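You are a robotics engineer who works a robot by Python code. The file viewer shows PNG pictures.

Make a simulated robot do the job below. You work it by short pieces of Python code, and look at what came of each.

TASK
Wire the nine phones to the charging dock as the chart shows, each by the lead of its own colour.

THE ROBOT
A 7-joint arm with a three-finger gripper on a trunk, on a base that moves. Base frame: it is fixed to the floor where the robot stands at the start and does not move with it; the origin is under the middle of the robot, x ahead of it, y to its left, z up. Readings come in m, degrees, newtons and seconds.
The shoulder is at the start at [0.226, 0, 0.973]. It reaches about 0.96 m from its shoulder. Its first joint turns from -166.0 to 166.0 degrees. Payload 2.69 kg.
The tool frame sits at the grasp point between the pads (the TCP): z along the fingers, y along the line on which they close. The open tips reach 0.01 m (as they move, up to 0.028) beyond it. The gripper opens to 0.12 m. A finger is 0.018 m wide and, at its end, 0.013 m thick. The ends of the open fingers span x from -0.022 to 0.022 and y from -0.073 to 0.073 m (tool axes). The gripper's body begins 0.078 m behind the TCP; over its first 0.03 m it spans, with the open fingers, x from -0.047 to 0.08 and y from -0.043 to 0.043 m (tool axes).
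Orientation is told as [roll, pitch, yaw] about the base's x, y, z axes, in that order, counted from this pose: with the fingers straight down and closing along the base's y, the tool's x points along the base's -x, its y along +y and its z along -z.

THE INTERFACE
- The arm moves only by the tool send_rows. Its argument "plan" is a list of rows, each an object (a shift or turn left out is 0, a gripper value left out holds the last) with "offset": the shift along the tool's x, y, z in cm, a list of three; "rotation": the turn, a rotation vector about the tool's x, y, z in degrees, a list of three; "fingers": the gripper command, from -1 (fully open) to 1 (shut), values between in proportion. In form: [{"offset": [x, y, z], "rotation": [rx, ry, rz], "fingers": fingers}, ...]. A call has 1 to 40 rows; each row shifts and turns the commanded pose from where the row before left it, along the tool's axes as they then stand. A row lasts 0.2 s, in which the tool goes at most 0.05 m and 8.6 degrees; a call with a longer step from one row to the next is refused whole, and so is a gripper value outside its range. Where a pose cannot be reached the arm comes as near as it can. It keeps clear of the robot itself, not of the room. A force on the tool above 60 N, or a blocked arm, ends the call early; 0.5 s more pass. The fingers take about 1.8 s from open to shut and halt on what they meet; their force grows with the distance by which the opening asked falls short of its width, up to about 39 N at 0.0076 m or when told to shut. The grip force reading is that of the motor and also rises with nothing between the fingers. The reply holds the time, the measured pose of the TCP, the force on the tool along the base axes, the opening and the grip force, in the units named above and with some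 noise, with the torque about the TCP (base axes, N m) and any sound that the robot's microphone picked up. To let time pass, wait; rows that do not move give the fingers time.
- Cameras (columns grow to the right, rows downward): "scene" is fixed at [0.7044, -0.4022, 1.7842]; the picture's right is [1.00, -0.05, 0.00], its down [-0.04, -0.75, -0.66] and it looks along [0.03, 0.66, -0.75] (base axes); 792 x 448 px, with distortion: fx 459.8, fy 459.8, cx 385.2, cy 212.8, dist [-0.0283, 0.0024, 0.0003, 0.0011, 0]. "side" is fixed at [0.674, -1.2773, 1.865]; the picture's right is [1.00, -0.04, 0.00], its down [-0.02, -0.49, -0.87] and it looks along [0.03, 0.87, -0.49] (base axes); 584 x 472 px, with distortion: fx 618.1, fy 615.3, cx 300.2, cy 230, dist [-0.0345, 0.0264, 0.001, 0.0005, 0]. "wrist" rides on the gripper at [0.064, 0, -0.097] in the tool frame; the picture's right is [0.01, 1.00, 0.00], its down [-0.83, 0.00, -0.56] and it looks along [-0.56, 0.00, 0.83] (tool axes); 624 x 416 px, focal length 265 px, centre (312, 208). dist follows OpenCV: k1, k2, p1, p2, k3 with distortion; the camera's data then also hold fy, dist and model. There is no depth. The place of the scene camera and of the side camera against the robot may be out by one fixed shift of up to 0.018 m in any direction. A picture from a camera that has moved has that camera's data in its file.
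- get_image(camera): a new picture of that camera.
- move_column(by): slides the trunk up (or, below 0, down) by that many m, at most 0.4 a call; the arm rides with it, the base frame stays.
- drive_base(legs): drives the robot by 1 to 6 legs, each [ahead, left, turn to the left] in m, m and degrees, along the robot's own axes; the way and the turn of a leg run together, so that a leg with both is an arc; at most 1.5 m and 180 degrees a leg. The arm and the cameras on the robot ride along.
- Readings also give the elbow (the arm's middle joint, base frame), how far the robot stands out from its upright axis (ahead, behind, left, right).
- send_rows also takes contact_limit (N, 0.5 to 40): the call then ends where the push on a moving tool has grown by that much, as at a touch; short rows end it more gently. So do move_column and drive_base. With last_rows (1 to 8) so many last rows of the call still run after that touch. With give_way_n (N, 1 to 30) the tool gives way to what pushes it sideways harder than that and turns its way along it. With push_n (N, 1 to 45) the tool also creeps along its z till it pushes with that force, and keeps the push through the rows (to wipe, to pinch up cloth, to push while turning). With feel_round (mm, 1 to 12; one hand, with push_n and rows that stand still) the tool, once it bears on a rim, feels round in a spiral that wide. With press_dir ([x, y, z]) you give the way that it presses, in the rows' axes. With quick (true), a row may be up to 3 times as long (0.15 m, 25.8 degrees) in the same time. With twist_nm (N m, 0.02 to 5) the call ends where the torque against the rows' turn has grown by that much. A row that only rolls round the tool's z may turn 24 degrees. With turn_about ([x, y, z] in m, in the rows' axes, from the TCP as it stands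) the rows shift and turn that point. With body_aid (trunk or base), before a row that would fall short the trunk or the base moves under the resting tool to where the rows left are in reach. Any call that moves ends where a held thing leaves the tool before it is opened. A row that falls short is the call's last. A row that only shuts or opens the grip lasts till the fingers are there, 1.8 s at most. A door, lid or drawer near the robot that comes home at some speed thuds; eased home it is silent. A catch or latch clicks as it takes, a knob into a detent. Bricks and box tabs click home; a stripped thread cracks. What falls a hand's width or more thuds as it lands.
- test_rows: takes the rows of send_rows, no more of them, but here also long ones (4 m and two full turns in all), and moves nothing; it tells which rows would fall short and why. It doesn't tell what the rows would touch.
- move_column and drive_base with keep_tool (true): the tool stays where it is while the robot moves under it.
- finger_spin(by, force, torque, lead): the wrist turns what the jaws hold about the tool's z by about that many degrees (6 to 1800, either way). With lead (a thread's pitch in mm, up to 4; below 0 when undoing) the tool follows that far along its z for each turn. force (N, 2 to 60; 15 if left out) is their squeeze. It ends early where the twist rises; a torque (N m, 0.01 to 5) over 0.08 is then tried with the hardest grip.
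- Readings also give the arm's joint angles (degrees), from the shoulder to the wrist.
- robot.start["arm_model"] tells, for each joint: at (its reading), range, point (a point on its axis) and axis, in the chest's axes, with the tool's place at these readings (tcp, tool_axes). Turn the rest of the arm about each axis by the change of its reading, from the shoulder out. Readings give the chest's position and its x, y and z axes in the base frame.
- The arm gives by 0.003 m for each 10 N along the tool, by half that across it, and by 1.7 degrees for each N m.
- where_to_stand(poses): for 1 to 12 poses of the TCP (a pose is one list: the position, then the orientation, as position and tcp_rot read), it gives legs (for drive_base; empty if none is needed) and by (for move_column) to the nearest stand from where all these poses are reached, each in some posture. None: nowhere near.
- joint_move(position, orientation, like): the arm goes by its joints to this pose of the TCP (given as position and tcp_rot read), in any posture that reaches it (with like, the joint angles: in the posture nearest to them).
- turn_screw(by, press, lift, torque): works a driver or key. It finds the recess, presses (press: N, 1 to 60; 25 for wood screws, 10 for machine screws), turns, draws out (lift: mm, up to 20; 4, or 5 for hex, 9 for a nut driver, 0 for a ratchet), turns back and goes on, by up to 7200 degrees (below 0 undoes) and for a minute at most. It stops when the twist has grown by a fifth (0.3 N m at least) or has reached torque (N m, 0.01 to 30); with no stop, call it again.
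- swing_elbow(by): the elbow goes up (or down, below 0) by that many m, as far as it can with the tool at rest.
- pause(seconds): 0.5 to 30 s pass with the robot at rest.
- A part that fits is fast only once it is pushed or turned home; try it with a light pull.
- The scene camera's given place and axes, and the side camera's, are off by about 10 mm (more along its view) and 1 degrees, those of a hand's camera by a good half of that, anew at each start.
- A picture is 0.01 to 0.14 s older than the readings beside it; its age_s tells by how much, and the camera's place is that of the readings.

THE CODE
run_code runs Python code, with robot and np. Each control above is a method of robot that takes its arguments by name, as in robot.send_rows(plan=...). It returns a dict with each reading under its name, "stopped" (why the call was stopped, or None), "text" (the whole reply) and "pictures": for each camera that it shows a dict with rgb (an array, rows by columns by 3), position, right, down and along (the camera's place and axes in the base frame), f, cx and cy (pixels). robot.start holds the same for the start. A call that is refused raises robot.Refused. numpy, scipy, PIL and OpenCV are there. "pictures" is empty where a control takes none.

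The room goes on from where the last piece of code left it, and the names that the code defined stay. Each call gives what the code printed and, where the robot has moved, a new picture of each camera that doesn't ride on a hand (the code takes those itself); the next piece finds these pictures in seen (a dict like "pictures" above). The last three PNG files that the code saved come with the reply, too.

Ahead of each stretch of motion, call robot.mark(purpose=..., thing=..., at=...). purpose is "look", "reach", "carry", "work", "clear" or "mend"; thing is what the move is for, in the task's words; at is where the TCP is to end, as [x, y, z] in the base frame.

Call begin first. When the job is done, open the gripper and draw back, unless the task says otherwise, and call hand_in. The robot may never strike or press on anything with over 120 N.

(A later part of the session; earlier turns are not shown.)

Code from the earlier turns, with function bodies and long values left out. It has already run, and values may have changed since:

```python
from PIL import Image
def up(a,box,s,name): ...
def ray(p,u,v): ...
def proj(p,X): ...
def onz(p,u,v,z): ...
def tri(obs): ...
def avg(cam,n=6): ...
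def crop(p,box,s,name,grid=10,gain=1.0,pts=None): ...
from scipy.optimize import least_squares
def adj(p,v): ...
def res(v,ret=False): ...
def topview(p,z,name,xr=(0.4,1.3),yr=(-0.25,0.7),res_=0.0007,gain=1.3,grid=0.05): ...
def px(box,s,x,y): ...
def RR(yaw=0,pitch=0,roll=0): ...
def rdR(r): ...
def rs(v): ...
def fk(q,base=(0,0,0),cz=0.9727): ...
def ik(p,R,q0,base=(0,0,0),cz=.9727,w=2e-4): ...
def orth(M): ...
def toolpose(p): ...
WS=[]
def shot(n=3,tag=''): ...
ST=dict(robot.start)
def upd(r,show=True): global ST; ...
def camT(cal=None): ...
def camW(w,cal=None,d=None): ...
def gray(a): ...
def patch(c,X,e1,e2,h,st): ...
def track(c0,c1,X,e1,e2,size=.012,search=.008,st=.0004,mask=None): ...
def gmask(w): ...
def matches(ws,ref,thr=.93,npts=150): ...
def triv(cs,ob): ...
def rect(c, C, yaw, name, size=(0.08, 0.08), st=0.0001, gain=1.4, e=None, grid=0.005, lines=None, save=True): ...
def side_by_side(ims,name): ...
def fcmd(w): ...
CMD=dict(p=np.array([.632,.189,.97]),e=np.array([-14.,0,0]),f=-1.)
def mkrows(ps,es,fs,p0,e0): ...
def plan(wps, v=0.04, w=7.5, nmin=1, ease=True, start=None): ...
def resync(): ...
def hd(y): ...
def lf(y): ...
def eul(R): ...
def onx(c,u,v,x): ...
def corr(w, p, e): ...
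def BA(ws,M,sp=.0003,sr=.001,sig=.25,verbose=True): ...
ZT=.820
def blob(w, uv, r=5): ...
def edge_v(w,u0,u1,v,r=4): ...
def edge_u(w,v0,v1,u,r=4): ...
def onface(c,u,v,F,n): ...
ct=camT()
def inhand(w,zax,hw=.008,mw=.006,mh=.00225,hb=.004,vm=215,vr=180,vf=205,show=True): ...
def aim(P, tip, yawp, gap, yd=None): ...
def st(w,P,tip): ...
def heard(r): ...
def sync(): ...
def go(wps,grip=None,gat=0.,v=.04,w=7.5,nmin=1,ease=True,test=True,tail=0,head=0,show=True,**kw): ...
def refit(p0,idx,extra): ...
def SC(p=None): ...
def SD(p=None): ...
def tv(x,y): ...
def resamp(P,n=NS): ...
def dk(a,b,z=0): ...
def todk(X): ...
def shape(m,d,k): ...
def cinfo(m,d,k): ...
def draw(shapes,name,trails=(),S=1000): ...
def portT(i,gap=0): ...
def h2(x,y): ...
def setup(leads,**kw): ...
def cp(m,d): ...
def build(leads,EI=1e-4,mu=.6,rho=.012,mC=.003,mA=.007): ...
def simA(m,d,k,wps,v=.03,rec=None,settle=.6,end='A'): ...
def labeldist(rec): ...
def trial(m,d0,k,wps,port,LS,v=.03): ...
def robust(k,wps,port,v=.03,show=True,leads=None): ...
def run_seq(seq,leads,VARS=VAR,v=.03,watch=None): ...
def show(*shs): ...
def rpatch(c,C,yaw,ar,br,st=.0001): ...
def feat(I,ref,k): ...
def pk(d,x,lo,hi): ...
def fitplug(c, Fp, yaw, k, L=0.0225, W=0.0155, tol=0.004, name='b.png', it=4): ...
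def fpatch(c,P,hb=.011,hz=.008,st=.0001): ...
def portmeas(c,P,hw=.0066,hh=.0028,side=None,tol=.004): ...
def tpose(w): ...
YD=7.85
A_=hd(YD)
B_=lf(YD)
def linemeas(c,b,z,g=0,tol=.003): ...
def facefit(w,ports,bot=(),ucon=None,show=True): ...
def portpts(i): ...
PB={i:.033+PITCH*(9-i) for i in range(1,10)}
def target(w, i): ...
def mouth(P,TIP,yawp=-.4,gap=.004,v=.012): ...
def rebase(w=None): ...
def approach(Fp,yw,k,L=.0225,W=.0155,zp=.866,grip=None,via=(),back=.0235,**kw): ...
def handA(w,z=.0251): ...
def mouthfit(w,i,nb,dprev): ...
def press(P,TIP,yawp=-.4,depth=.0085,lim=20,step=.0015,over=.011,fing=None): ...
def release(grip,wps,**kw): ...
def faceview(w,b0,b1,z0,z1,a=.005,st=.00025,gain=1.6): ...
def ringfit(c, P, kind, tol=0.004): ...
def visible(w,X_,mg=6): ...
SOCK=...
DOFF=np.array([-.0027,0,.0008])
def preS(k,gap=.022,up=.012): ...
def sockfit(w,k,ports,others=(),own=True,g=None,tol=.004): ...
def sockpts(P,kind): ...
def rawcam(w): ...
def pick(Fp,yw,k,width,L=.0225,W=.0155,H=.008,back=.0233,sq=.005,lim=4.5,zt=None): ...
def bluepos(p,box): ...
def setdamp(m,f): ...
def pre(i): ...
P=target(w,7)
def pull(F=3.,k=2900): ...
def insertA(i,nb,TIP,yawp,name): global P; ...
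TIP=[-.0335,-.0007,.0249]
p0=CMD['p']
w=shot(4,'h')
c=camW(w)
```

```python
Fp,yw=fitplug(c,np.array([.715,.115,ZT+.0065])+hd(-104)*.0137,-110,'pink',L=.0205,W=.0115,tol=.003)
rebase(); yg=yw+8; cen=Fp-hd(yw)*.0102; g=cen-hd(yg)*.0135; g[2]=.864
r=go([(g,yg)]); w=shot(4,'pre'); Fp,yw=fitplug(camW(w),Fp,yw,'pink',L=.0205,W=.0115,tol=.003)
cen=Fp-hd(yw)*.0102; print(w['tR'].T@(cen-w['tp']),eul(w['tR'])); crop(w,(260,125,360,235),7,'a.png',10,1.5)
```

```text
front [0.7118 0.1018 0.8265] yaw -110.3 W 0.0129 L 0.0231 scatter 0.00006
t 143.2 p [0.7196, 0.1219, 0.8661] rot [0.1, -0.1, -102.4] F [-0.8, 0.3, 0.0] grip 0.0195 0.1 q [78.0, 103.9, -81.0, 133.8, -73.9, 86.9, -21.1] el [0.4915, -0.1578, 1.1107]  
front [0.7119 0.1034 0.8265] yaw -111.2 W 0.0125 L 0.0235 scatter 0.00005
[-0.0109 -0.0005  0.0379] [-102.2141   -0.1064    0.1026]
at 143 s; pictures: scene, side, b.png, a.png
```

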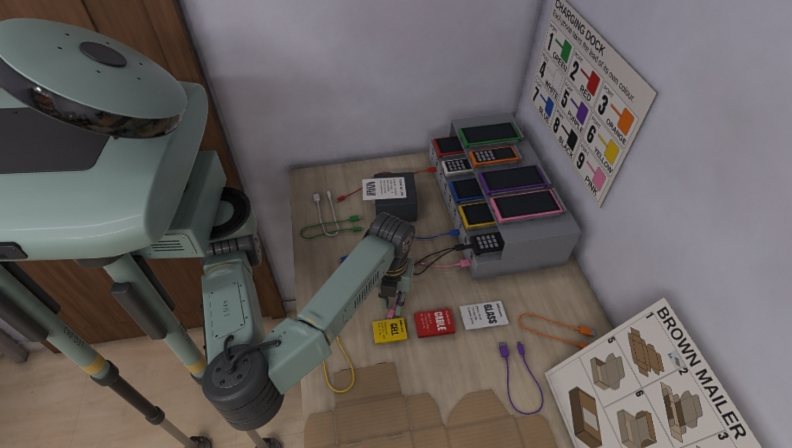

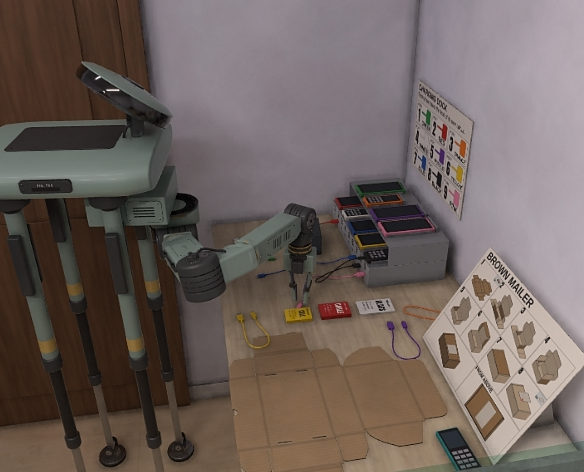

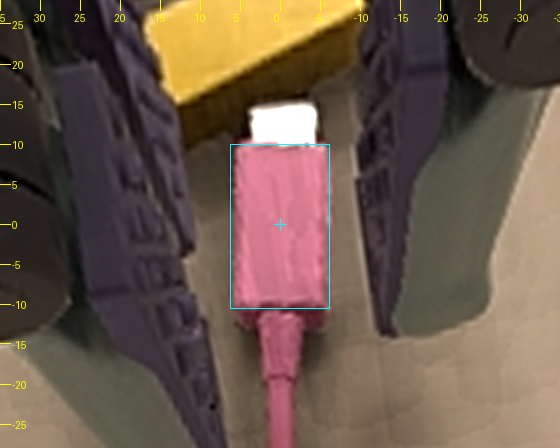

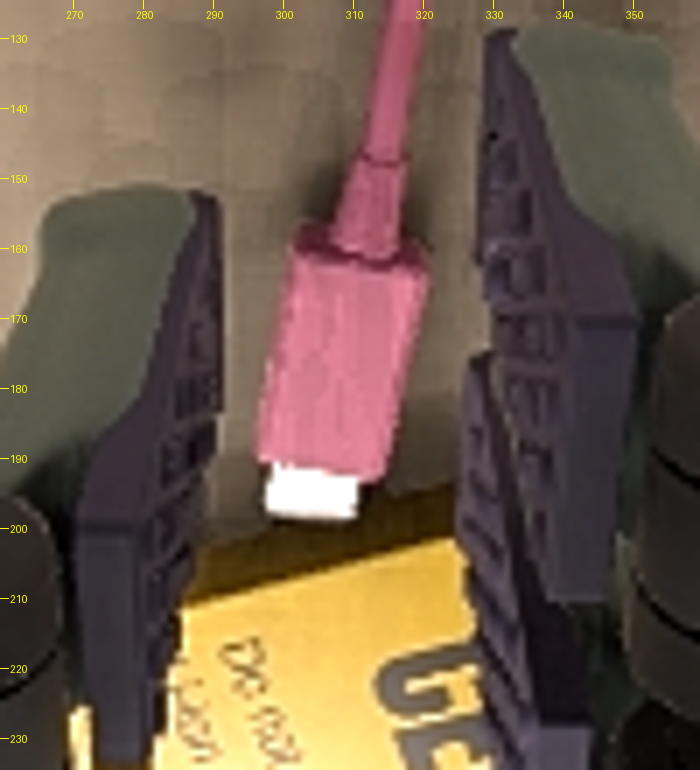

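```python
def pick(Fp,yw,k,width,L=.0225,W=.0155,H=.008,back=.0233,sq=.0065,lim=4.5,zt=None,dy=0.,lat=0.):
    w=WS[-1]; yw+=360*round((CMD['e'][0]-yw)/360); yg=yw+dy
    g=Fp-hd(yw)*L/2-hd(yg)*(back-L/2)+lf(yg)*lat; g[2]=(zt or ZT)+.0281+.005
    p,e=corr(w,g,yg)
    ps,es=plan([(p,e)],v=.005,w=4,ease=False,nmin=2); ps=list(ps);es=list(es)
    for j in range(1,8): ps.append(p-[0,0,.0015*j]); es.append(e)
    r=upd(robot.send_rows(plan=mkrows(ps,es,[None]*len(ps),CMD['p'],CMD['e']),contact_limit=lim))
    w=shot(3,'touch'); CMD['e']=e; CMD['p']=np.r_[p[:2],w['tp'][2]]; w['lift']=0
    if not r['stopped']: print('NO TOUCH'); CMD['p']=ps[-1]; return w
    if ST['position'][2]>(zt or ZT)+.0281+.0028: print('HIGH TOUCH'); return w
    c=camW(w); z=w['tp'][2]-.0281-.0003+H; F2=Fp.copy(); F2[2]=z
    F2,y2=fitplug(c,F2,yw,k,L,W,tol=.003,name=None); t=w['tR'].T@(F2-w['tp']); print('front in hand',t,'yaw',round(y2-eul(w['tR'])[0],1))
    dx=t[0]+back; rows=[]
    if abs(dx)>.0011:
        dx*=.8; rows=[{'offset':[float(dx*100),0,-.04]},{}]; CMD['p']=CMD['p']+RR(*e)@[dx,0,-.0004]
    r=upd(robot.send_rows(plan=rows+[{'fingers':fcmd(width-sq)},{}]))
    w=shot(4,'grip'); w['lift']=.0004 if rows else 0.; return w
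w=pick(Fp,yw,'pink',.0118,L=.0205,W=.0118,H=.0065,back=.0232,dy=9); crop(w,(275,150,345,235),9,'a.png',10,1.6)
```

```text
t 145.7 p [0.7206, 0.1261, 0.8482] rot [0.1, -0.1, -102.4] F [0.0, 0.2, 0.9] grip 0.0195 0.0 q [77.3, 103.0, -83.7, 134.4, -76.4, 85.5, -20.3] el [0.4942, -0.1612, 1.1056] STOP stopped in row 10: the force on the tool changed by as much as was asked; the commanded pose now lies on the row's line, as far along as the tool got
front [0.7128 0.103  0.8257] yaw -110.5 W 0.0127 L 0.0239 scatter 0.00003
front in hand [-0.024  -0.0017  0.0219] yaw -8.1
t 146.6 p [0.7213, 0.1256, 0.8481] rot [0.0, -0.1, -102.2] F [-0.3, -0.8, -1.6] grip 0.0127 30.4 q [77.2, 103.0, -83.7, 134.2, -76.4, 85.5, -20.4] el [0.4971, -0.1592, 1.1038]
at 147 s; pictures: scene, side, a.png
```

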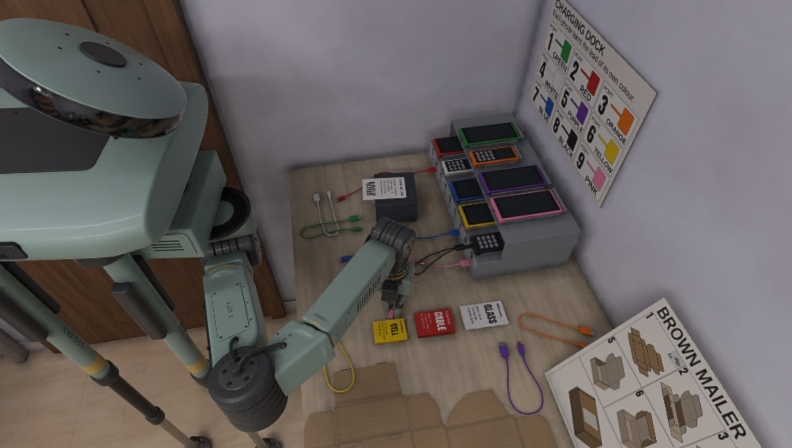

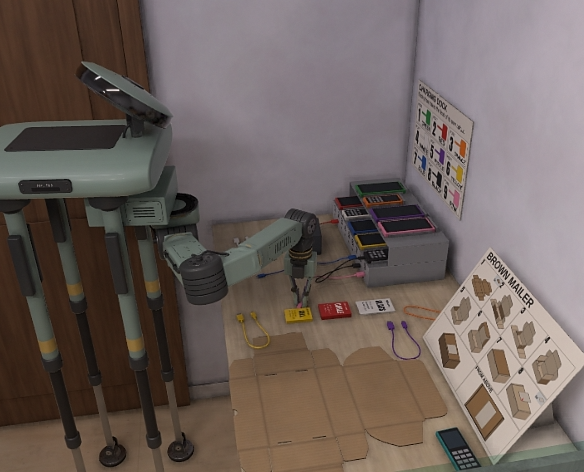

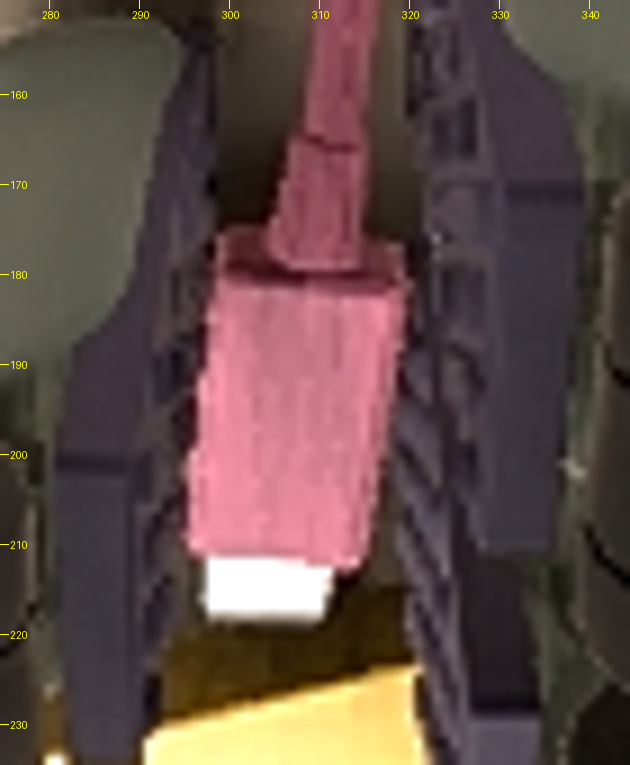

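```python
robot.mark(purpose='mend',thing='pink lead, phone plug',at=[0.721,0.125,0.849])
rebase(); c=camW(w); z=w['tp'][2]-.0284+.0065
F2,y2=fitplug(c,onz(c,305,211.5,z),-108.7,'pink',L=.0205,W=.0118,tol=.002,name=None)
g=F2-hd(y2)*.0234-lf(y2)*.0005; g[2]=w['tp'][2]+.0004
r=go([(g,y2)],grip=[(fcmd(.016),0),(fcmd(.0053),.66)],head=1,nmin=2,tail=2,test=False)
w=shot(4,'grip'); crop(w,(275,150,345,235),9,'a.png',10,1.6); print(w['tp'])
```

```text
front [0.713  0.1033 0.8251] yaw -109.5 W 0.0137 L 0.0245 scatter 0.00022
t 148.8 p [0.7203, 0.1245, 0.8494] rot [0.0, -0.1, -109.1] F [0.1, -0.7, 0.0] grip 0.012 31.3 q [77.6, 103.7, -83.9, 134.3, -76.0, 84.9, -13.8] el [0.4941, -0.1549, 1.1084]  
[0.7192 0.1254 0.8484]
at 149 s; pictures: scene, side, a.png
```

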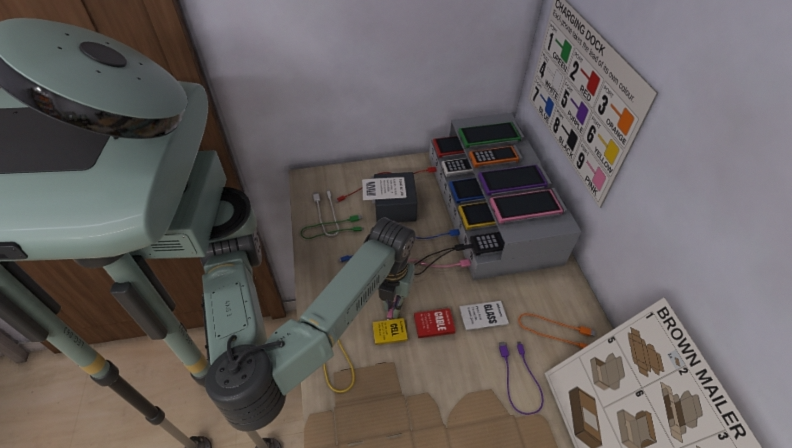

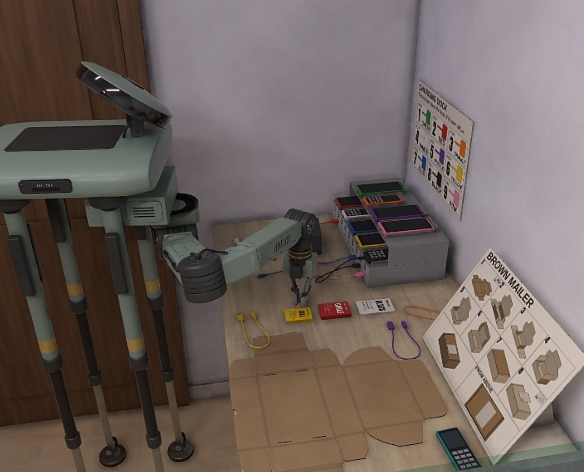

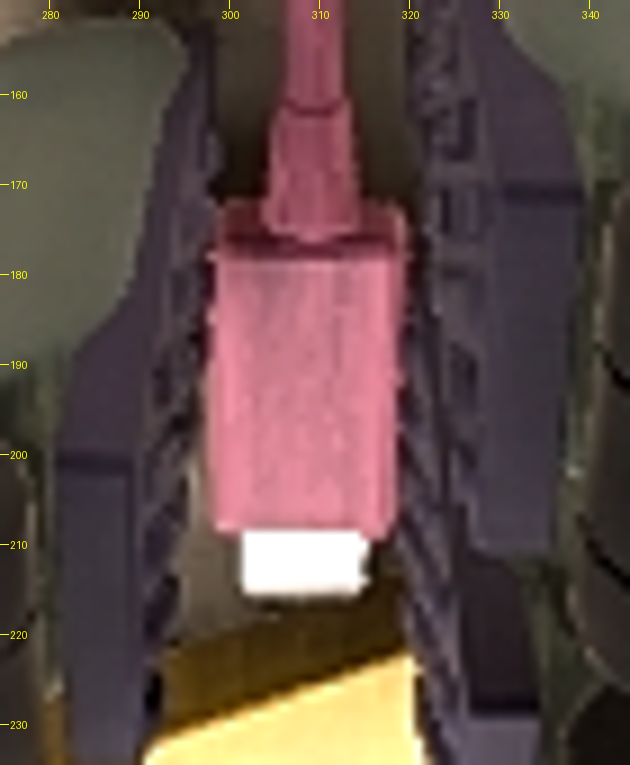

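```python
rb=onz(ct,309,172,.0289); print(rb,onx(ct,309,178,rb[0]),onz(ct,308,209,.0215),onz(ct,308.3,215.5,.0237))
ap=[x for x in WS if x['tag']=='apex']
ims=[]
for x in ap:
    x.pop('d',None); x['g']=DOFF; ps_=[i for i in (1,3,4,5,6,7) if visible(x,dk(0,PB[i],.0267),8)]
    x['d']=np.r_[-DOFF,0,0,0]
    ims.append(faceview(x,0,.28,.115,.165,a=.064))
o=Image.new('RGB',(ims[0].width,sum(i.height for i in ims)))
for k,i in enumerate(ims): o.paste(i,(0,k*i.height))
o.save('b.png'); print([x['tp'] for x in ap])
S2=SC(); D2=SD()
```

```text
[-0.0029  0.      0.0289] [-0.0029  0.      0.0218] [-0.0227 -0.0003  0.0215] [-0.0289 -0.0001  0.0237]
[array([0.605 , 0.5427, 1.0887]), array([0.6457, 0.2717, 1.1031]), array([0.645 , 0.2236, 1.1184]), array([0.645 , 0.2235, 1.1184])]
at 149 s; pictures: b.png
```

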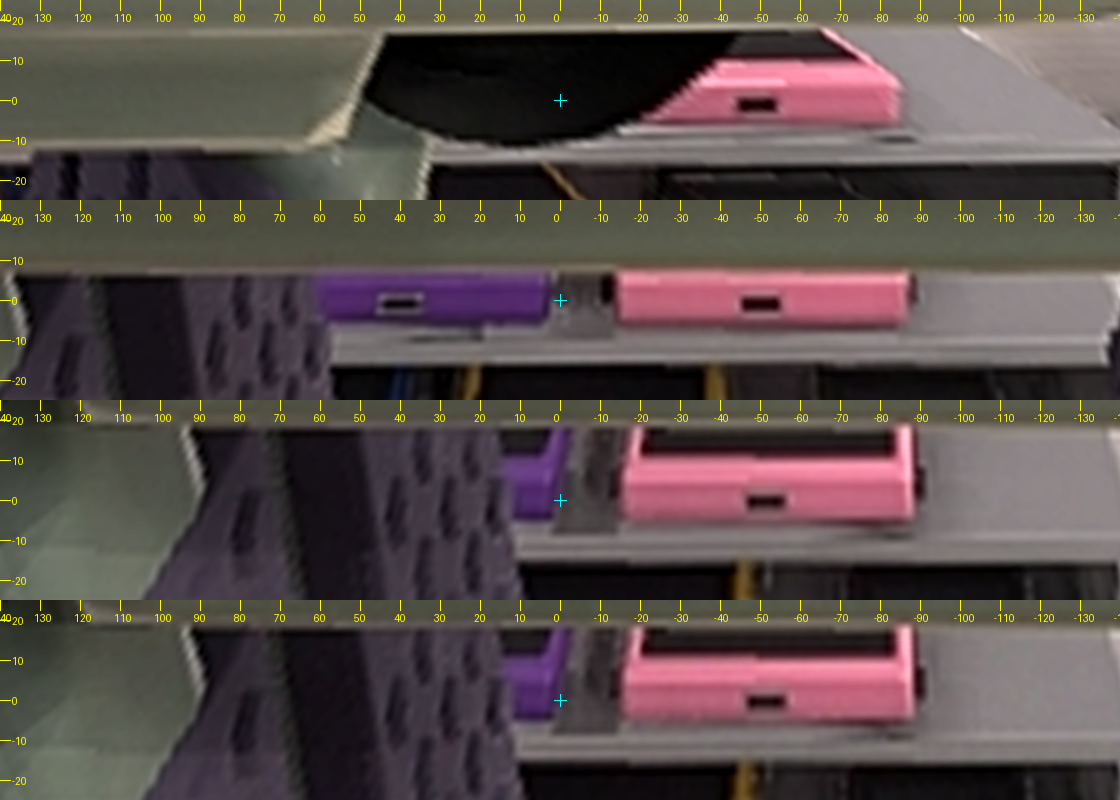

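```python
import inspect
sc=SC(); crop(sc,(150,0,792,448),2,'a.png',grid=50,gain=1.3)
crop(WS[-1],(0,0,624,416),2,'b.png',grid=50,gain=1.4)
sd=SD(); crop(sd,(100,50,584,400),2.5,'c.png',grid=50,gain=1.3)
print([(i,w['tag'],np.round(w['tp'],3),round(eul(w['tR'])[0])) for i,w in enumerate(WS)])
```

```text
[(0, 'start', array([0.408, 0.309, 1.115]), 0), (1, 'drive1', array([0.487, 0.339, 1.115]), 0), (2, 'hover_pinkA', array([0.631, 0.188, 0.969]), -14), (3, 'pre_pinkA', array([0.639, 0.187, 0.867]), -14), (4, 'touch', array([0.641, 0.187, 0.848]), -15), (5, 'grip', array([0.641, 0.187, 0.848]), -15), (6, 'grip', array([0.638, 0.188, 0.849]), -14), (7, 'front9', array([0.846, 0.22 , 0.893]), 8), (8, 'mouth9', array([0.881, 0.225, 0.872]), 8), (9, 'in9', array([0.891, 0.229, 0.872]), 8), (10, 'pull9', array([0.889, 0.228, 0.872]), 8), (11, 'over_black', array([0.772, 0.274, 0.995]), 10), (12, 'h', array([0.772, 0.273, 0.995]), 10), (13, 'pre', array([0.712, 0.299, 0.868]), 10), (14, 'grip', array([0.71 , 0.299, 0.85 ]), 10), (15, 'apex', array([0.605, 0.543, 1.089]), 8), (16, 'pre2', array([0.818, 0.552, 0.885]), 8), (17, 'mouth', array([0.832, 0.558, 0.872]), 8), (18, 'in', array([0.839, 0.56 , 0.872]), 8), (19, 'in', array([0.844, 0.561, 0.874]), 9), (20, 'pull', array([0.843, 0.559, 0.873]), 9), (21, 'pull', array([0.844, 0.561, 0.873]), 8), (22, 'h', array([0.812, 0.303, 0.946]), 8), (23, 'pre', array([0.812, 0.296, 0.868]), 11), (24, 'grip', array([0.81 , 0.291, 0.848]), 10), (25, 'apex', array([0.646, 0.272, 1.103]), 8), (26, 'pre8', array([0.855, 0.269, 0.887]), 8), (27, 'mouth', array([0.87 , 0.274, 0.871]), 8), (28, 'in', array([0.885, 0.275, 0.873]), 9), (29, 'pull', array([0.885, 0.274, 0.872]), 8), (30, 'h', array([0.739, 0.268, 1.021]), 8), (31, 'h', array([0.628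, 0.253, 0.985]), -168), (32, 'pre', array([0.628, 0.253, 0.985]), -168), (33, 'h', array([0.628, 0.252, 0.905]), -168), (34, 'pre', array([0.621, 0.249, 0.863]), -165), (35, 'grip', array([0.628, 0.253, 0.848]), -165), (36, 'open', array([0.624, 0.251, 0.849]), -165), (37, 'grip', array([0.624, 0.251, 0.849]), -165), (38, 'preS', array([0.862, 0.235, 0.932]), 8), (39, 'mouth', array([0.878, 0.237, 0.923]), 9), (40, 'in', array([0.894, 0.241, 0.923]), 9), (41, 'pull', array([0.893, 0.241, 0.923]), 9), (42, 'pull', array([0.894, 0.239, 0.922]), 9), (43, 'h', array([0.599, 0.568, 0.939]), 2), (44, 'pre', array([0.6  , 0.58 , 0.861]), 5), (45, 'touch', array([0.601, 0.573, 0.847]), 5), (46, 'grip', array([0.599, 0.572, 0.848]), 5), (47, 'apex', array([0.645, 0.224, 1.118]), 8), (48, 'apex', array([0.645, 0.224, 1.118]), 8), (49, 'pre7', array([0.845, 0.317, 0.885]), 8), (50, 'mouth', array([0.864, 0.321, 0.872]), 9), (51, 'in', array([0.877, 0.322, 0.872]), 9), (52, 'pull', array([0.878, 0.322, 0.872]), 9), (53, 'h', array([0.72 , 0.136, 0.951]), -104), (54, 'pre', array([0.718, 0.124, 0.864]), -102), (55, 'touch', array([0.72 , 0.126, 0.848]), -102), (56, 'grip', array([0.721, 0.127, 0.847]), -102), (57, 'grip', array([0.719, 0.125, 0.848]), -109)]
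at 149 s; pictures: a.png, b.png, c.png
```

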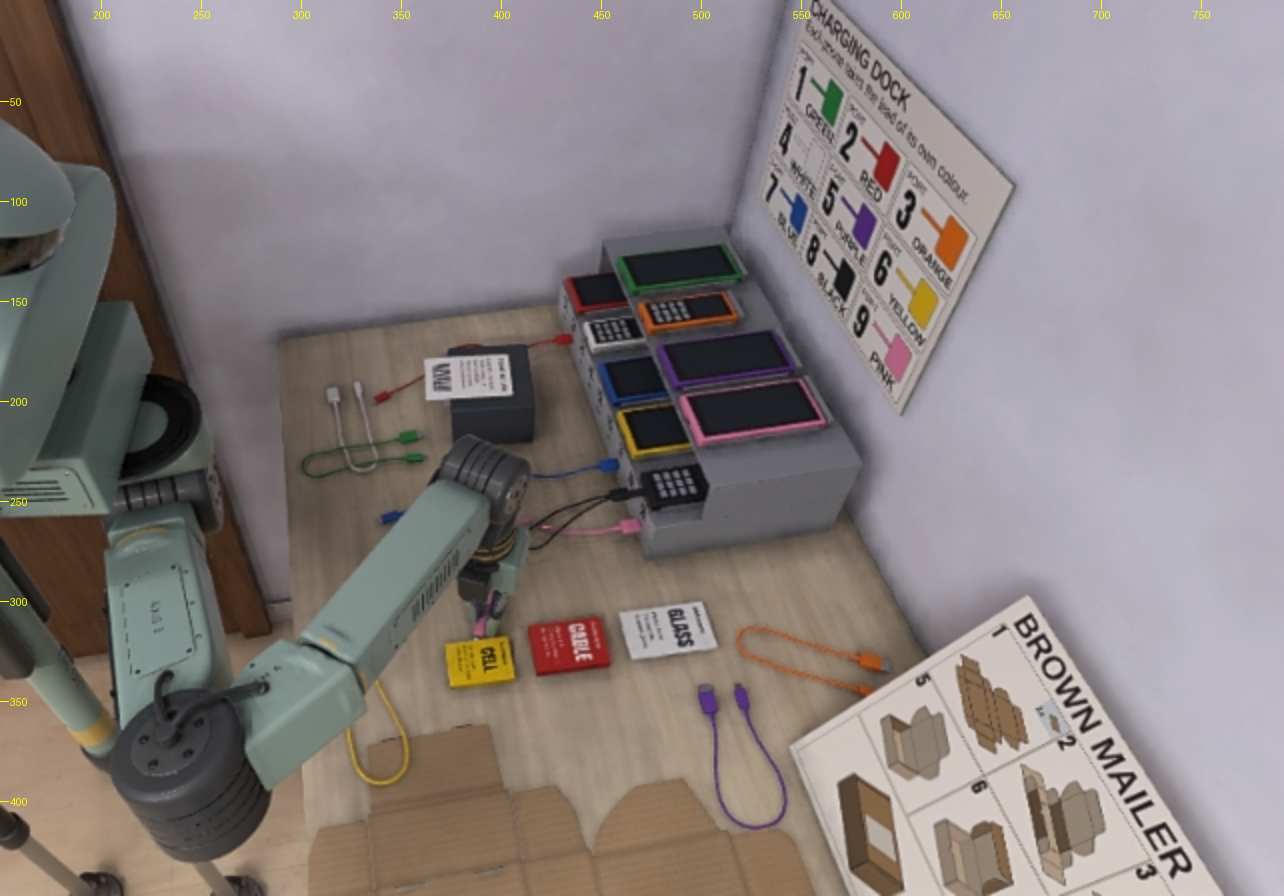

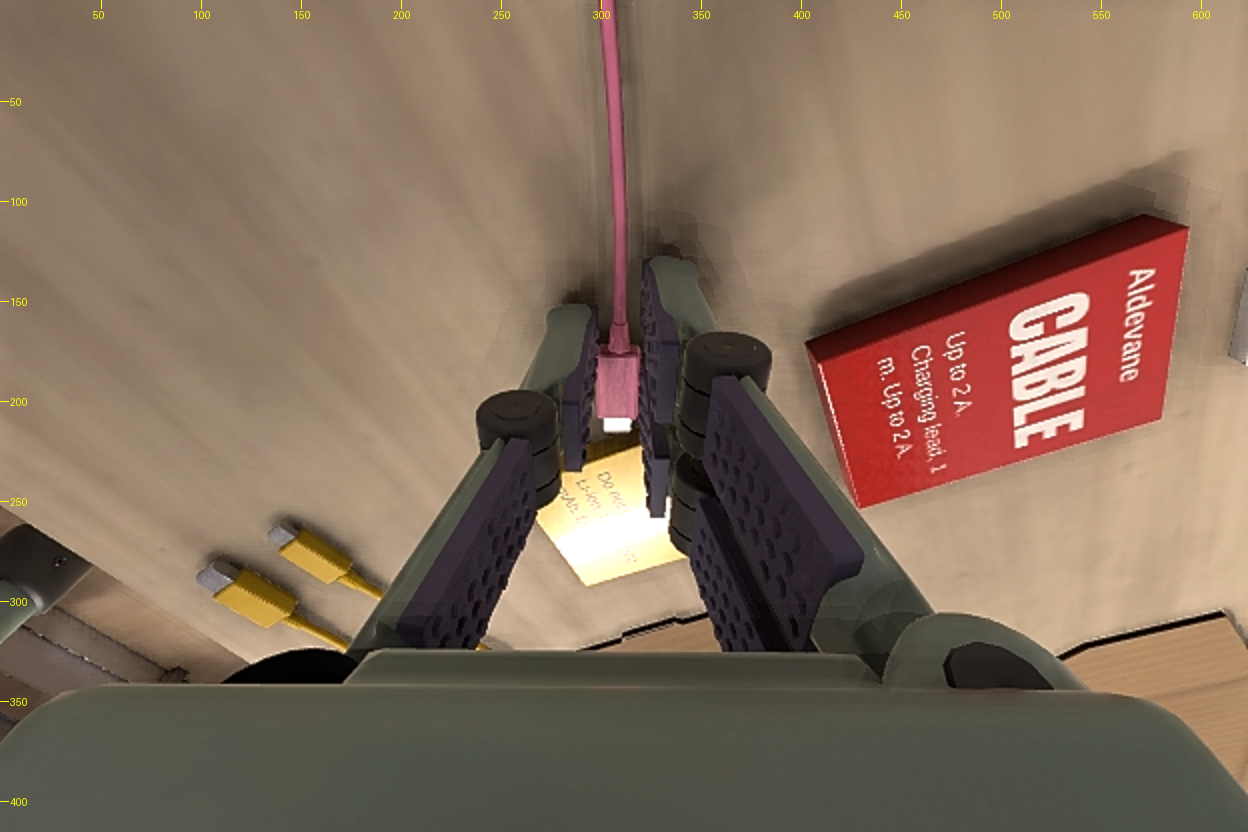

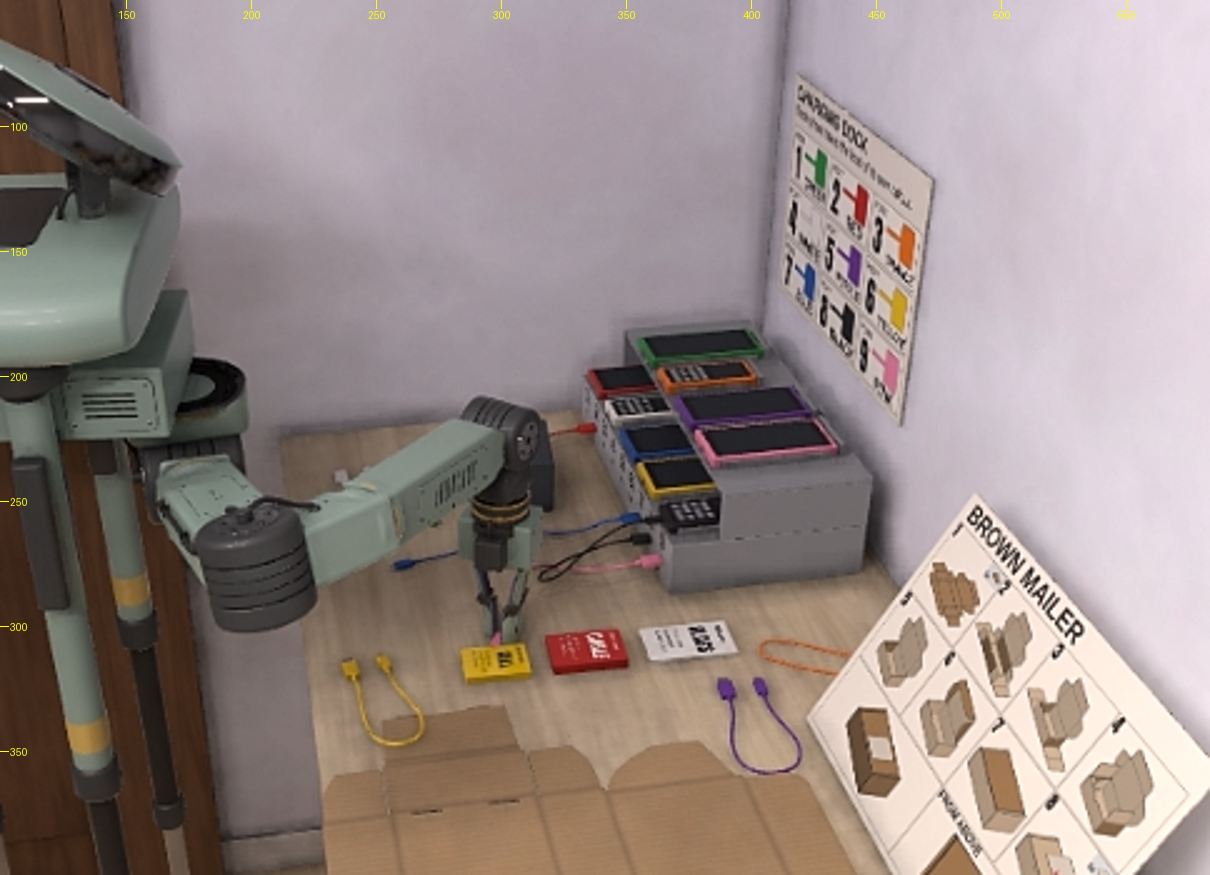

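```python
SOCK.update(pink=(.064,.0895,.1395),purple=(.064,.180,.139),orange=(.064,.265,.139),green=(.064,.355,.139))
TIP=[-0.0295,-0.0002,0.0253]; yawp=-.5
rebase()
pS=preS('pink',gap=.024,up=.012); print(pS)
robot.mark(purpose='carry',thing='pink lead small plug to the pink phone',at=[float(x) for x in pS[0]])
p0=CMD['p'].copy()
r=go([(p0+[0.002,0.006,.035],-105),(np.array([0.775,0.19,0.965]),-55),(dk(-.04,.085,.18),0),pS],v=.03)
w=shot(4,'preS'); crop(w,(0,0,624,416),2,'a.png',grid=50,gain=1.5,pts=[proj(camW(w),dk(*SOCK[k])+DOFF) for k in SOCK])
```

```text
(array([0.9126, 0.2874, 0.9973]), 7.85)
t 153.1 p [0.9146, 0.2863, 0.9964] rot [0.1, 0.0, 8.1] F [0.2, -0.8, 0.2] grip 0.012 31.5 q [32.9, 105.7, -75.1, 84.8, -75.0, 105.5, -131.8] el [0.6915, 0.0183, 1.128]
at 153 s; pictures: scene, side, a.png
```

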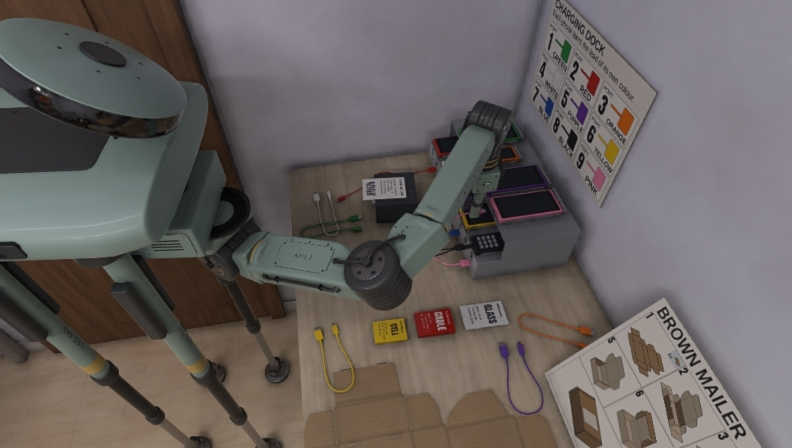

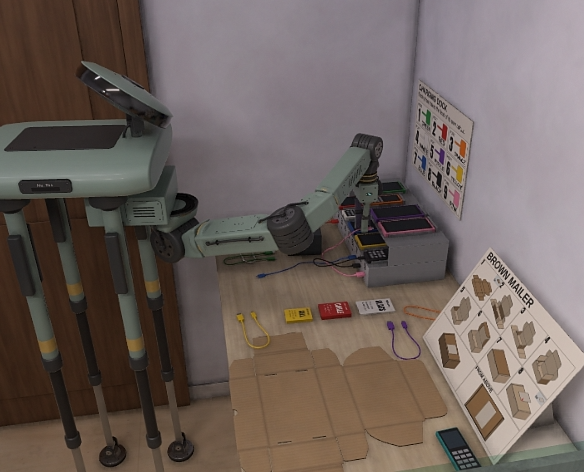

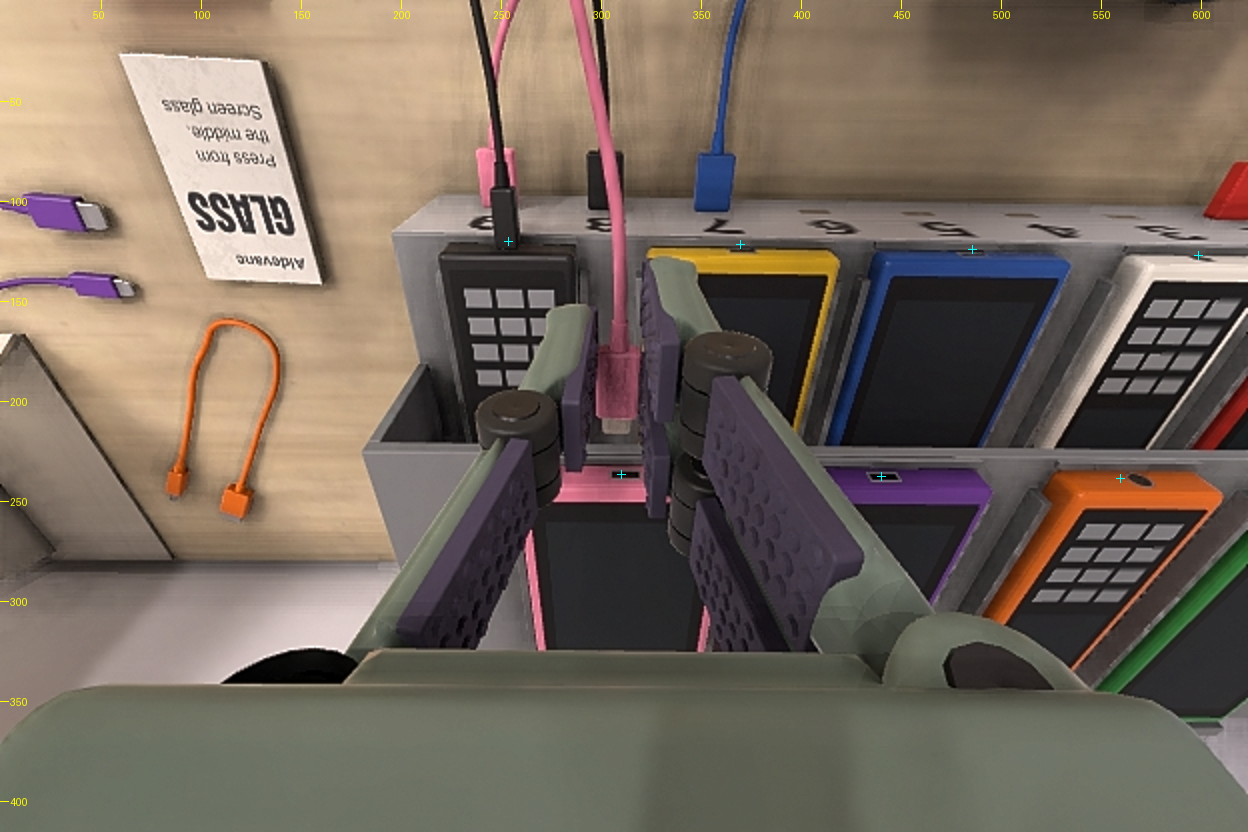

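```python
SOCK['orange']=(.064,.2705,.139); SOCK['green']=(.064,.359,.139)
for i,w in enumerate(WS):
    if abs(eul(w['tR'])[0]-8)>30: continue
    vis=[k for k in ['pink','purple','orange','green'] if visible(w,dk(*SOCK[k])+DOFF)]
    if vis:
        c=camW(w); print(i,w['tag'],np.round(w['tp'],3),vis,[round((c['position'][2]-ZT-.139)/((dk(*SOCK[k])-c['position'])@A_),2) for k in vis[:1]],'d' in w)
```

```text
47 apex [0.645 0.224 1.118] ['pink'] [np.float64(0.66)] True
48 apex [0.645 0.224 1.118] ['pink'] [np.float64(0.66)] True
58 preS [0.914 0.286 0.996] ['pink', 'purple', 'orange'] [np.float64(1.15)] False
at 153 s; pictures: none, as the robot has not moved
```

```python
w=WS[58]
P0=sockfit(w,'pink',[6,5,4],others=[],own=False)
c=camW(w)
side_by_side([faceview(w,.05,.13,.12,.16,a=.064,st=.0001,gain=1.3),faceview(w,.15,.21,.12,.16,a=.064,st=.0001)],'a.png')
crop(w,(170,85,260,290),5,'b.png',gain=1.5,pts=[proj(c,dk(0,0,0)),proj(c,dk(0,0,.067))])
side_by_side([faceview(WS[48],.05,.13,.12,.16,a=.064,st=.0001,gain=1.3),faceview(w,.24,.30,.12,.16,a=.064,st=.0001)],'c.png')
```

```text
d [ 0.001  -0.0039  0.0096 -0.0036 -0.0001 -0.0014] res [-11.1  -0.8  20.3   2.3  -9.3  -1.4] sock [0.064  0.0895] 0.13950000000000007
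at 153 s; pictures: a.png, b.png, c.png
```

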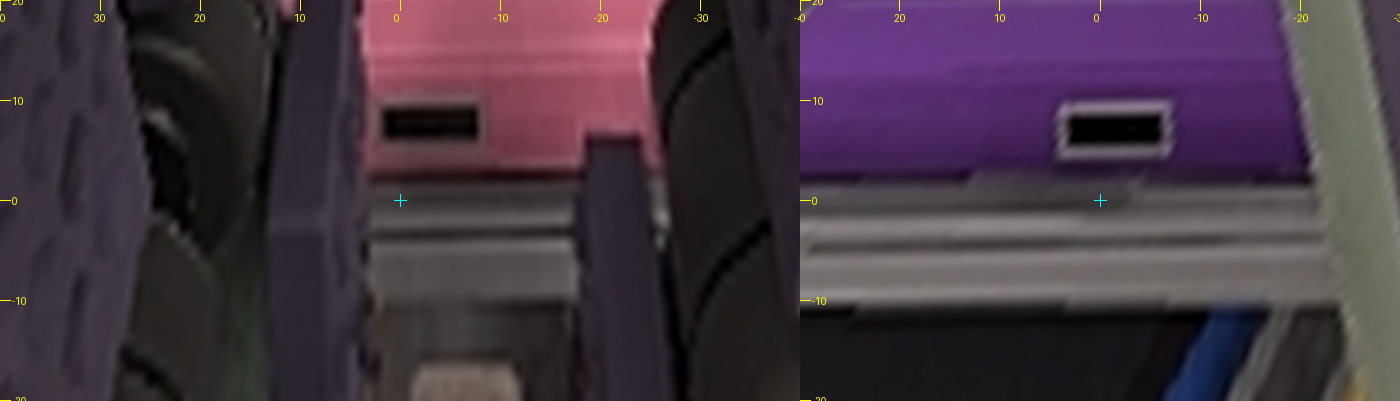

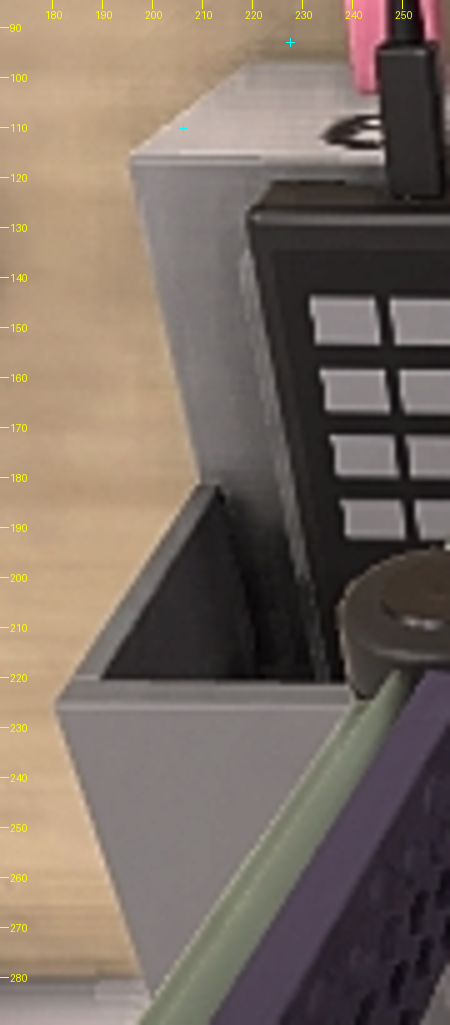

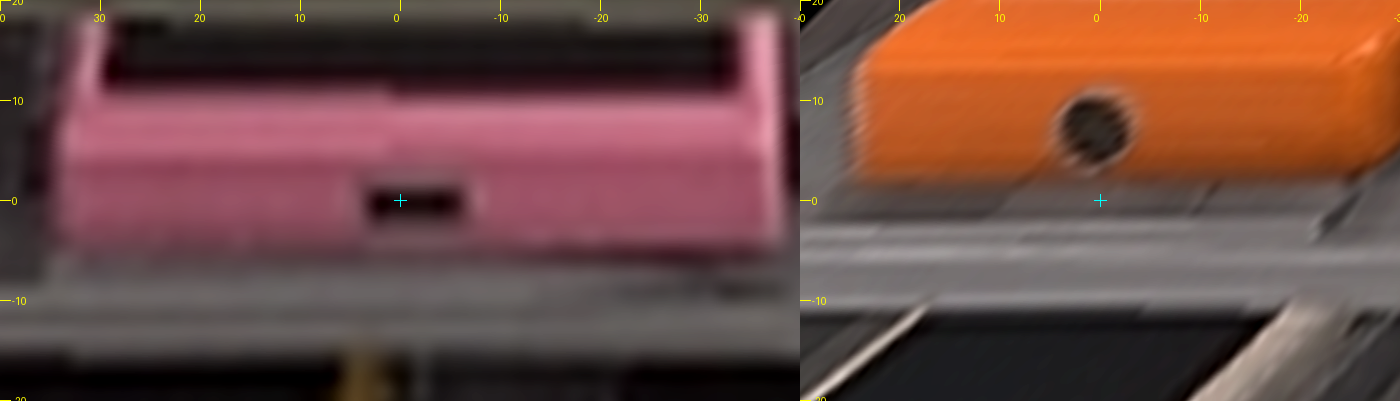

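```python
w=WS[58]; w.pop('d',None); w['d']=np.r_[-DOFF,0,0,0]; c=camW(w)
pts=[proj(c,dk(0,PB[i],.0267)) for i in (3,4,5,6)]+[proj(c,dk(*SOCK[k])) for k in SOCK]
crop(w,(340,90,624,140),5,'a.png',gain=1.5,pts=pts,grid=10)
obs={}
for k in ['pink','purple']:
    Pp,wd,ht=portmeas(c,dk(*SOCK[k]),hw=.0049,hh=.0017,tol=.003); print(k,todk(Pp),Pp[2]-ZT,wd,ht,proj(c,Pp)); obs[k]=proj(c,Pp)
for k in ['purple','orange']:
    Pp,s=ringfit(c,dk(*SOCK[k]),'round' if k=='orange' else 'c',.004); print(k,todk(Pp),Pp[2]-ZT,s,proj(c,Pp))
obs['orange']=proj(c,Pp)
for j in (47,48):
    c2=camW(WS[j]); Pp,wd,ht=portmeas(c2,dk(*SOCK['pink']),hw=.0049,hh=.0017,tol=.003); print(j,WS[j]['d'],todk(Pp),Pp[2]-ZT,wd,ht,proj(c2,Pp))
for nm,uv in dict(b0=(217,96.5),t0=(195,115.5),b1=(209.5,181),t1=(180.3,225)).items():
    X=onface(c,*uv,dk(0,0),B_); print(nm,todk(X),X[2]-ZT)
crop(WS[48],(200,180,624,330),3,'b.png',gain=1.5)
```

```text
pink [0.064  0.0908] 0.13994598547257697 0.009400507691717306 0.003227327598102267 [312.3212 236.9489]
purple [0.064  0.1807] 0.13947011186266656 0.009083934158787613 0.0029485639149090335 [441.4429 237.9882]
purple [0.064  0.1808] 0.13939999999999997 44.92104 [441.4902 237.9229]
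orange [0.064  0.2714] 0.13969999999999994 27.49876 [569.6223 239.6825]
47 [ 0.0027 -0.     -0.0008  0.      0.      0.    ] [0.064  0.0885] 0.13973292706683893 0.009767942573908502 0.0027177000972045838 [321.6369 314.8877]
48 [ 0.0027 -0.     -0.0008  0.      0.      0.    ] [0.064  0.0884] 0.13967818418951605 0.009823167659693528 0.002770770180434169 [321.6463 314.871 ]
b0 [0.0013 0.    ] 0.011134912386060791
t0 [0.0027 0.    ] 0.07069150409746772
b1 [ 0.0596 -0.    ] 0.07089512032953516
t1 [ 0.0589 -0.    ] 0.13495876509792082
at 153 s; pictures: a.png, b.png
```

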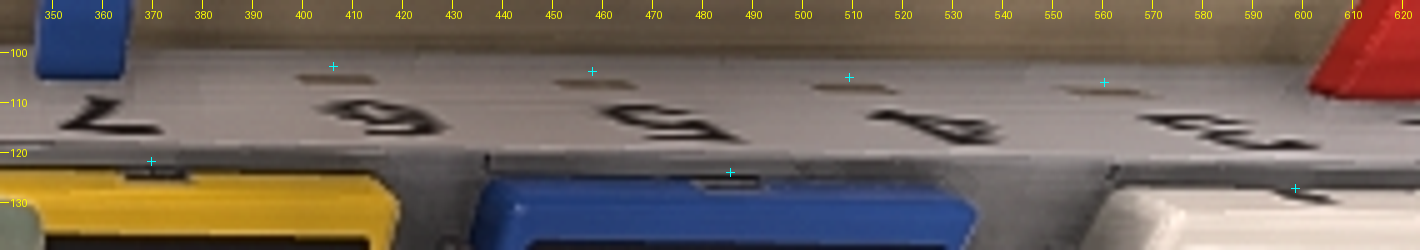

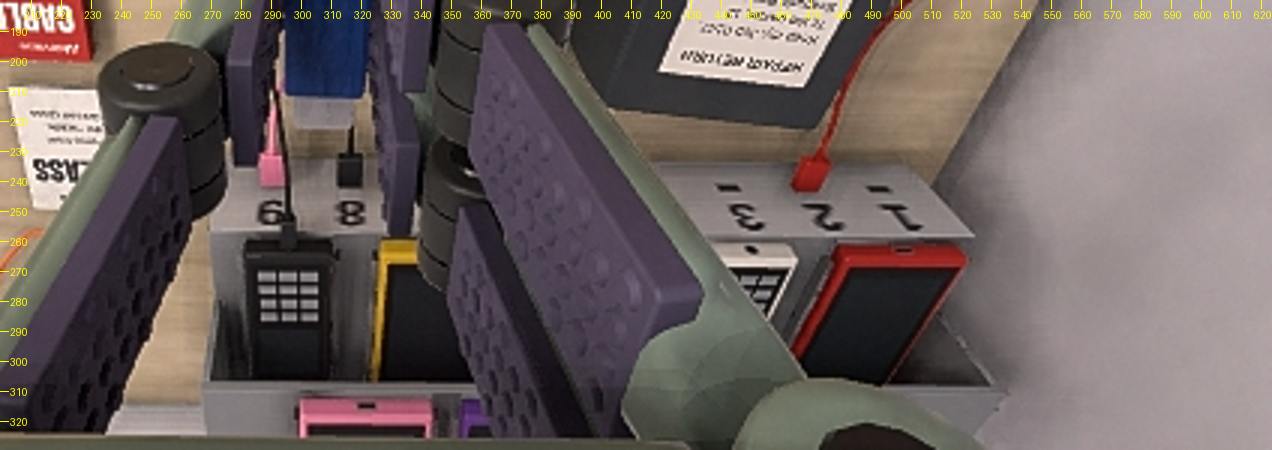

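```python
w=WS[58]; w2=WS[48]
c2=camW(w2); o2=[]
for i in (1,3):
    Pp,_,_=portmeas(c2,dk(0,PB[i],.0267)); o2.append((dk(0,PB[i],.0267),proj(c2,Pp)))
for k in ('white','red'):
    Pp,s=ringfit(c2,dk(*SOCK[k]),'round' if k=='white' else 'c'); o2.append((dk(*SOCK[k]),proj(c2,Pp)))
print([x[1] for x in o2])
o1=[(dk(0,PB[i],.0267),np.array(uv)) for i,uv in zip((3,4,5,6),[(560.3,107.8),(510,107.0),(458.3,106.2),(406.5,105.2)])]+[(dk(*SOCK[k]),np.array(uv)) for k,uv in dict(yellow=(371,124.8),blue=(485.5,126.3),white=(600.5,128.7)).items()]
for sp in (1e-1,.0005):
  def f(v):
    q=camW(w,d=v[:6]); q2=camW(w2,d=v[6:12]); a,z=v[12:14]; r=[(proj(q,X)-uv)/.4 for X,uv in o1]+[(proj(q2,X)-uv)/.3 for X,uv in o2]
    for j,k in enumerate(['pink','purple','orange']): r.append((proj(q,dk(a+(.0004 if j==2 else 0),v[14+j],z))-obs[k])/(.3 if j<2 else .6))
    r.append((proj(q2,dk(a,v[14],z))-[321.64,314.88])/.3)
    r+=[(v[:3]+DOFF)/.002,v[3:6]/.004,(v[6:9]+DOFF)/.002,v[9:12]/.004,(v[14:17]-[.0897,.1791,.2685])/sp]
    return np.concatenate(r)
  o=least_squares(f,np.r_[np.zeros(12),.064,.139,.09,.18,.27],x_scale=.001); cov=np.linalg.inv(o.jac.T@o.jac)
  print(o.x,np.sqrt(np.diag(cov))[12:],np.round(o.fun,1))
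```

```text
[array([492.3557, 242.5799]), array([442.3534, 242.2965]), array([450.055 , 262.8301]), array([500.6199, 262.9766])]
[ 0.0012 -0.0009 -0.0019  0.      0.0048 -0.0044  0.0026  0.0007 -0.0018  0.0003  0.0004  0.0015  0.0604  0.1408  0.0898  0.1781  0.2673] [0.0025 0.0028 0.0004 0.002  0.0038] [ 1.9 -0.2 -0.2 -0.2  0.4 -0.3  0.5  0.2 -1.1 -0.4  2.   0.1 -2.6  0.6 -0.5  0.7 -0.1 -0.4 -1.5 -0.1  1.5 -0.2 -0.3  0.2 -0.   0.   0.  -0.4  0.6 -0.1 -0.7
 -0.4 -0.5  0.   1.2 -1.1 -0.   0.4 -0.5  0.1  0.1  0.4  0.  -0.  -0. ]
[ 0.0012 -0.0009 -0.0017 -0.0005  0.0047 -0.0046  0.0026  0.0007 -0.002   0.0009  0.0008  0.001   0.0613  0.1399  0.0898  0.1789  0.2686] [0.0005 0.0006 0.0003 0.0003 0.0005] [ 1.9 -0.2 -0.2 -0.3  0.4 -0.3  0.5  0.2 -1.1 -0.4  1.9  0.  -2.7  0.6 -0.6  0.7 -0.1 -0.3 -1.4  0.   1.5 -0.2 -0.3  0.2  0.2  0.1 -0.2 -0.3  0.6 -0.2 -0.8
 -0.4 -0.5 -0.1  1.2 -1.1 -0.1  0.4 -0.6  0.2  0.2  0.3  0.2 -0.5  0.2]
at 153 s; pictures: none, as the robot has not moved
```

```python
SOCK.update(pink=(.0616,.0897,.1396),purple=(.0616,.179,.1394),orange=(.062,.2686,.1396),green=(.0616,.358,.1394))
w['d']=o.x[:6].copy(); c=camW(w); Ps=onface(c,*obs['pink'],dk(*SOCK['pink']),A_); print(todk(Ps),Ps[2]-ZT)
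p_,R_=tpose(w); P=w['tp']+w['tR']@(R_.T@(Ps-p_)); print(P,P-dk(*SOCK['pink']),st(w,P,TIP))
print(inhand(w,.0253,hw=.006,mw=.0042,mh=.0013,hb=.0035,vm=212,vr=180,vf=203))
w=mouth(P,TIP,yawp,gap=.004)
crop(w,(278,160,340,255),8,'a.png',gain=1.8,pts=[proj(camW(w),x) for x in sockpts(P,'c')])
crop(w,(0,0,624,416),2,'b.png',grid=50,gain=1.5)
```

```text
[0.0616 0.0899] 0.1394769988271246
[0.9683 0.2964 0.9615] [-0.0011  0.0013  0.0019] (array([-25.81,  -3.2 ,   9.74]), array([ 8.  , -0.05,  0.15]))
metal 300.5 314.5 [-0.0266 -0.0005  0.024 ] w 0.0083
rear 298.6 319.4 [-0.0044  0.0001  0.0223] w 0.0112
front 297.6 318.5 [-0.0191 -0.0003  0.0223] w 0.0119
{'metal': array([-0.0266, -0.0005,  0.024 ]), 'rear': array([-0.0044,  0.0001,  0.0223]), 'front': array([-0.0191, -0.0003,  0.0223])}
t 154.1 p [0.9332, 0.2926, 0.9863] rot [0.1, 0.0, 8.1] F [0.0, 0.2, -0.1] grip 0.012 31.5 q [30.2, 105.1, -76.9, 80.4, -76.7, 104.8, -134.1] el [0.7011, 0.0342, 1.1217]  
tip-port (array([-5.38, -0.64, -0.63]), array([7.97, 0.05, 0.15]))
at 154 s; pictures: scene, side, a.png, b.png
```

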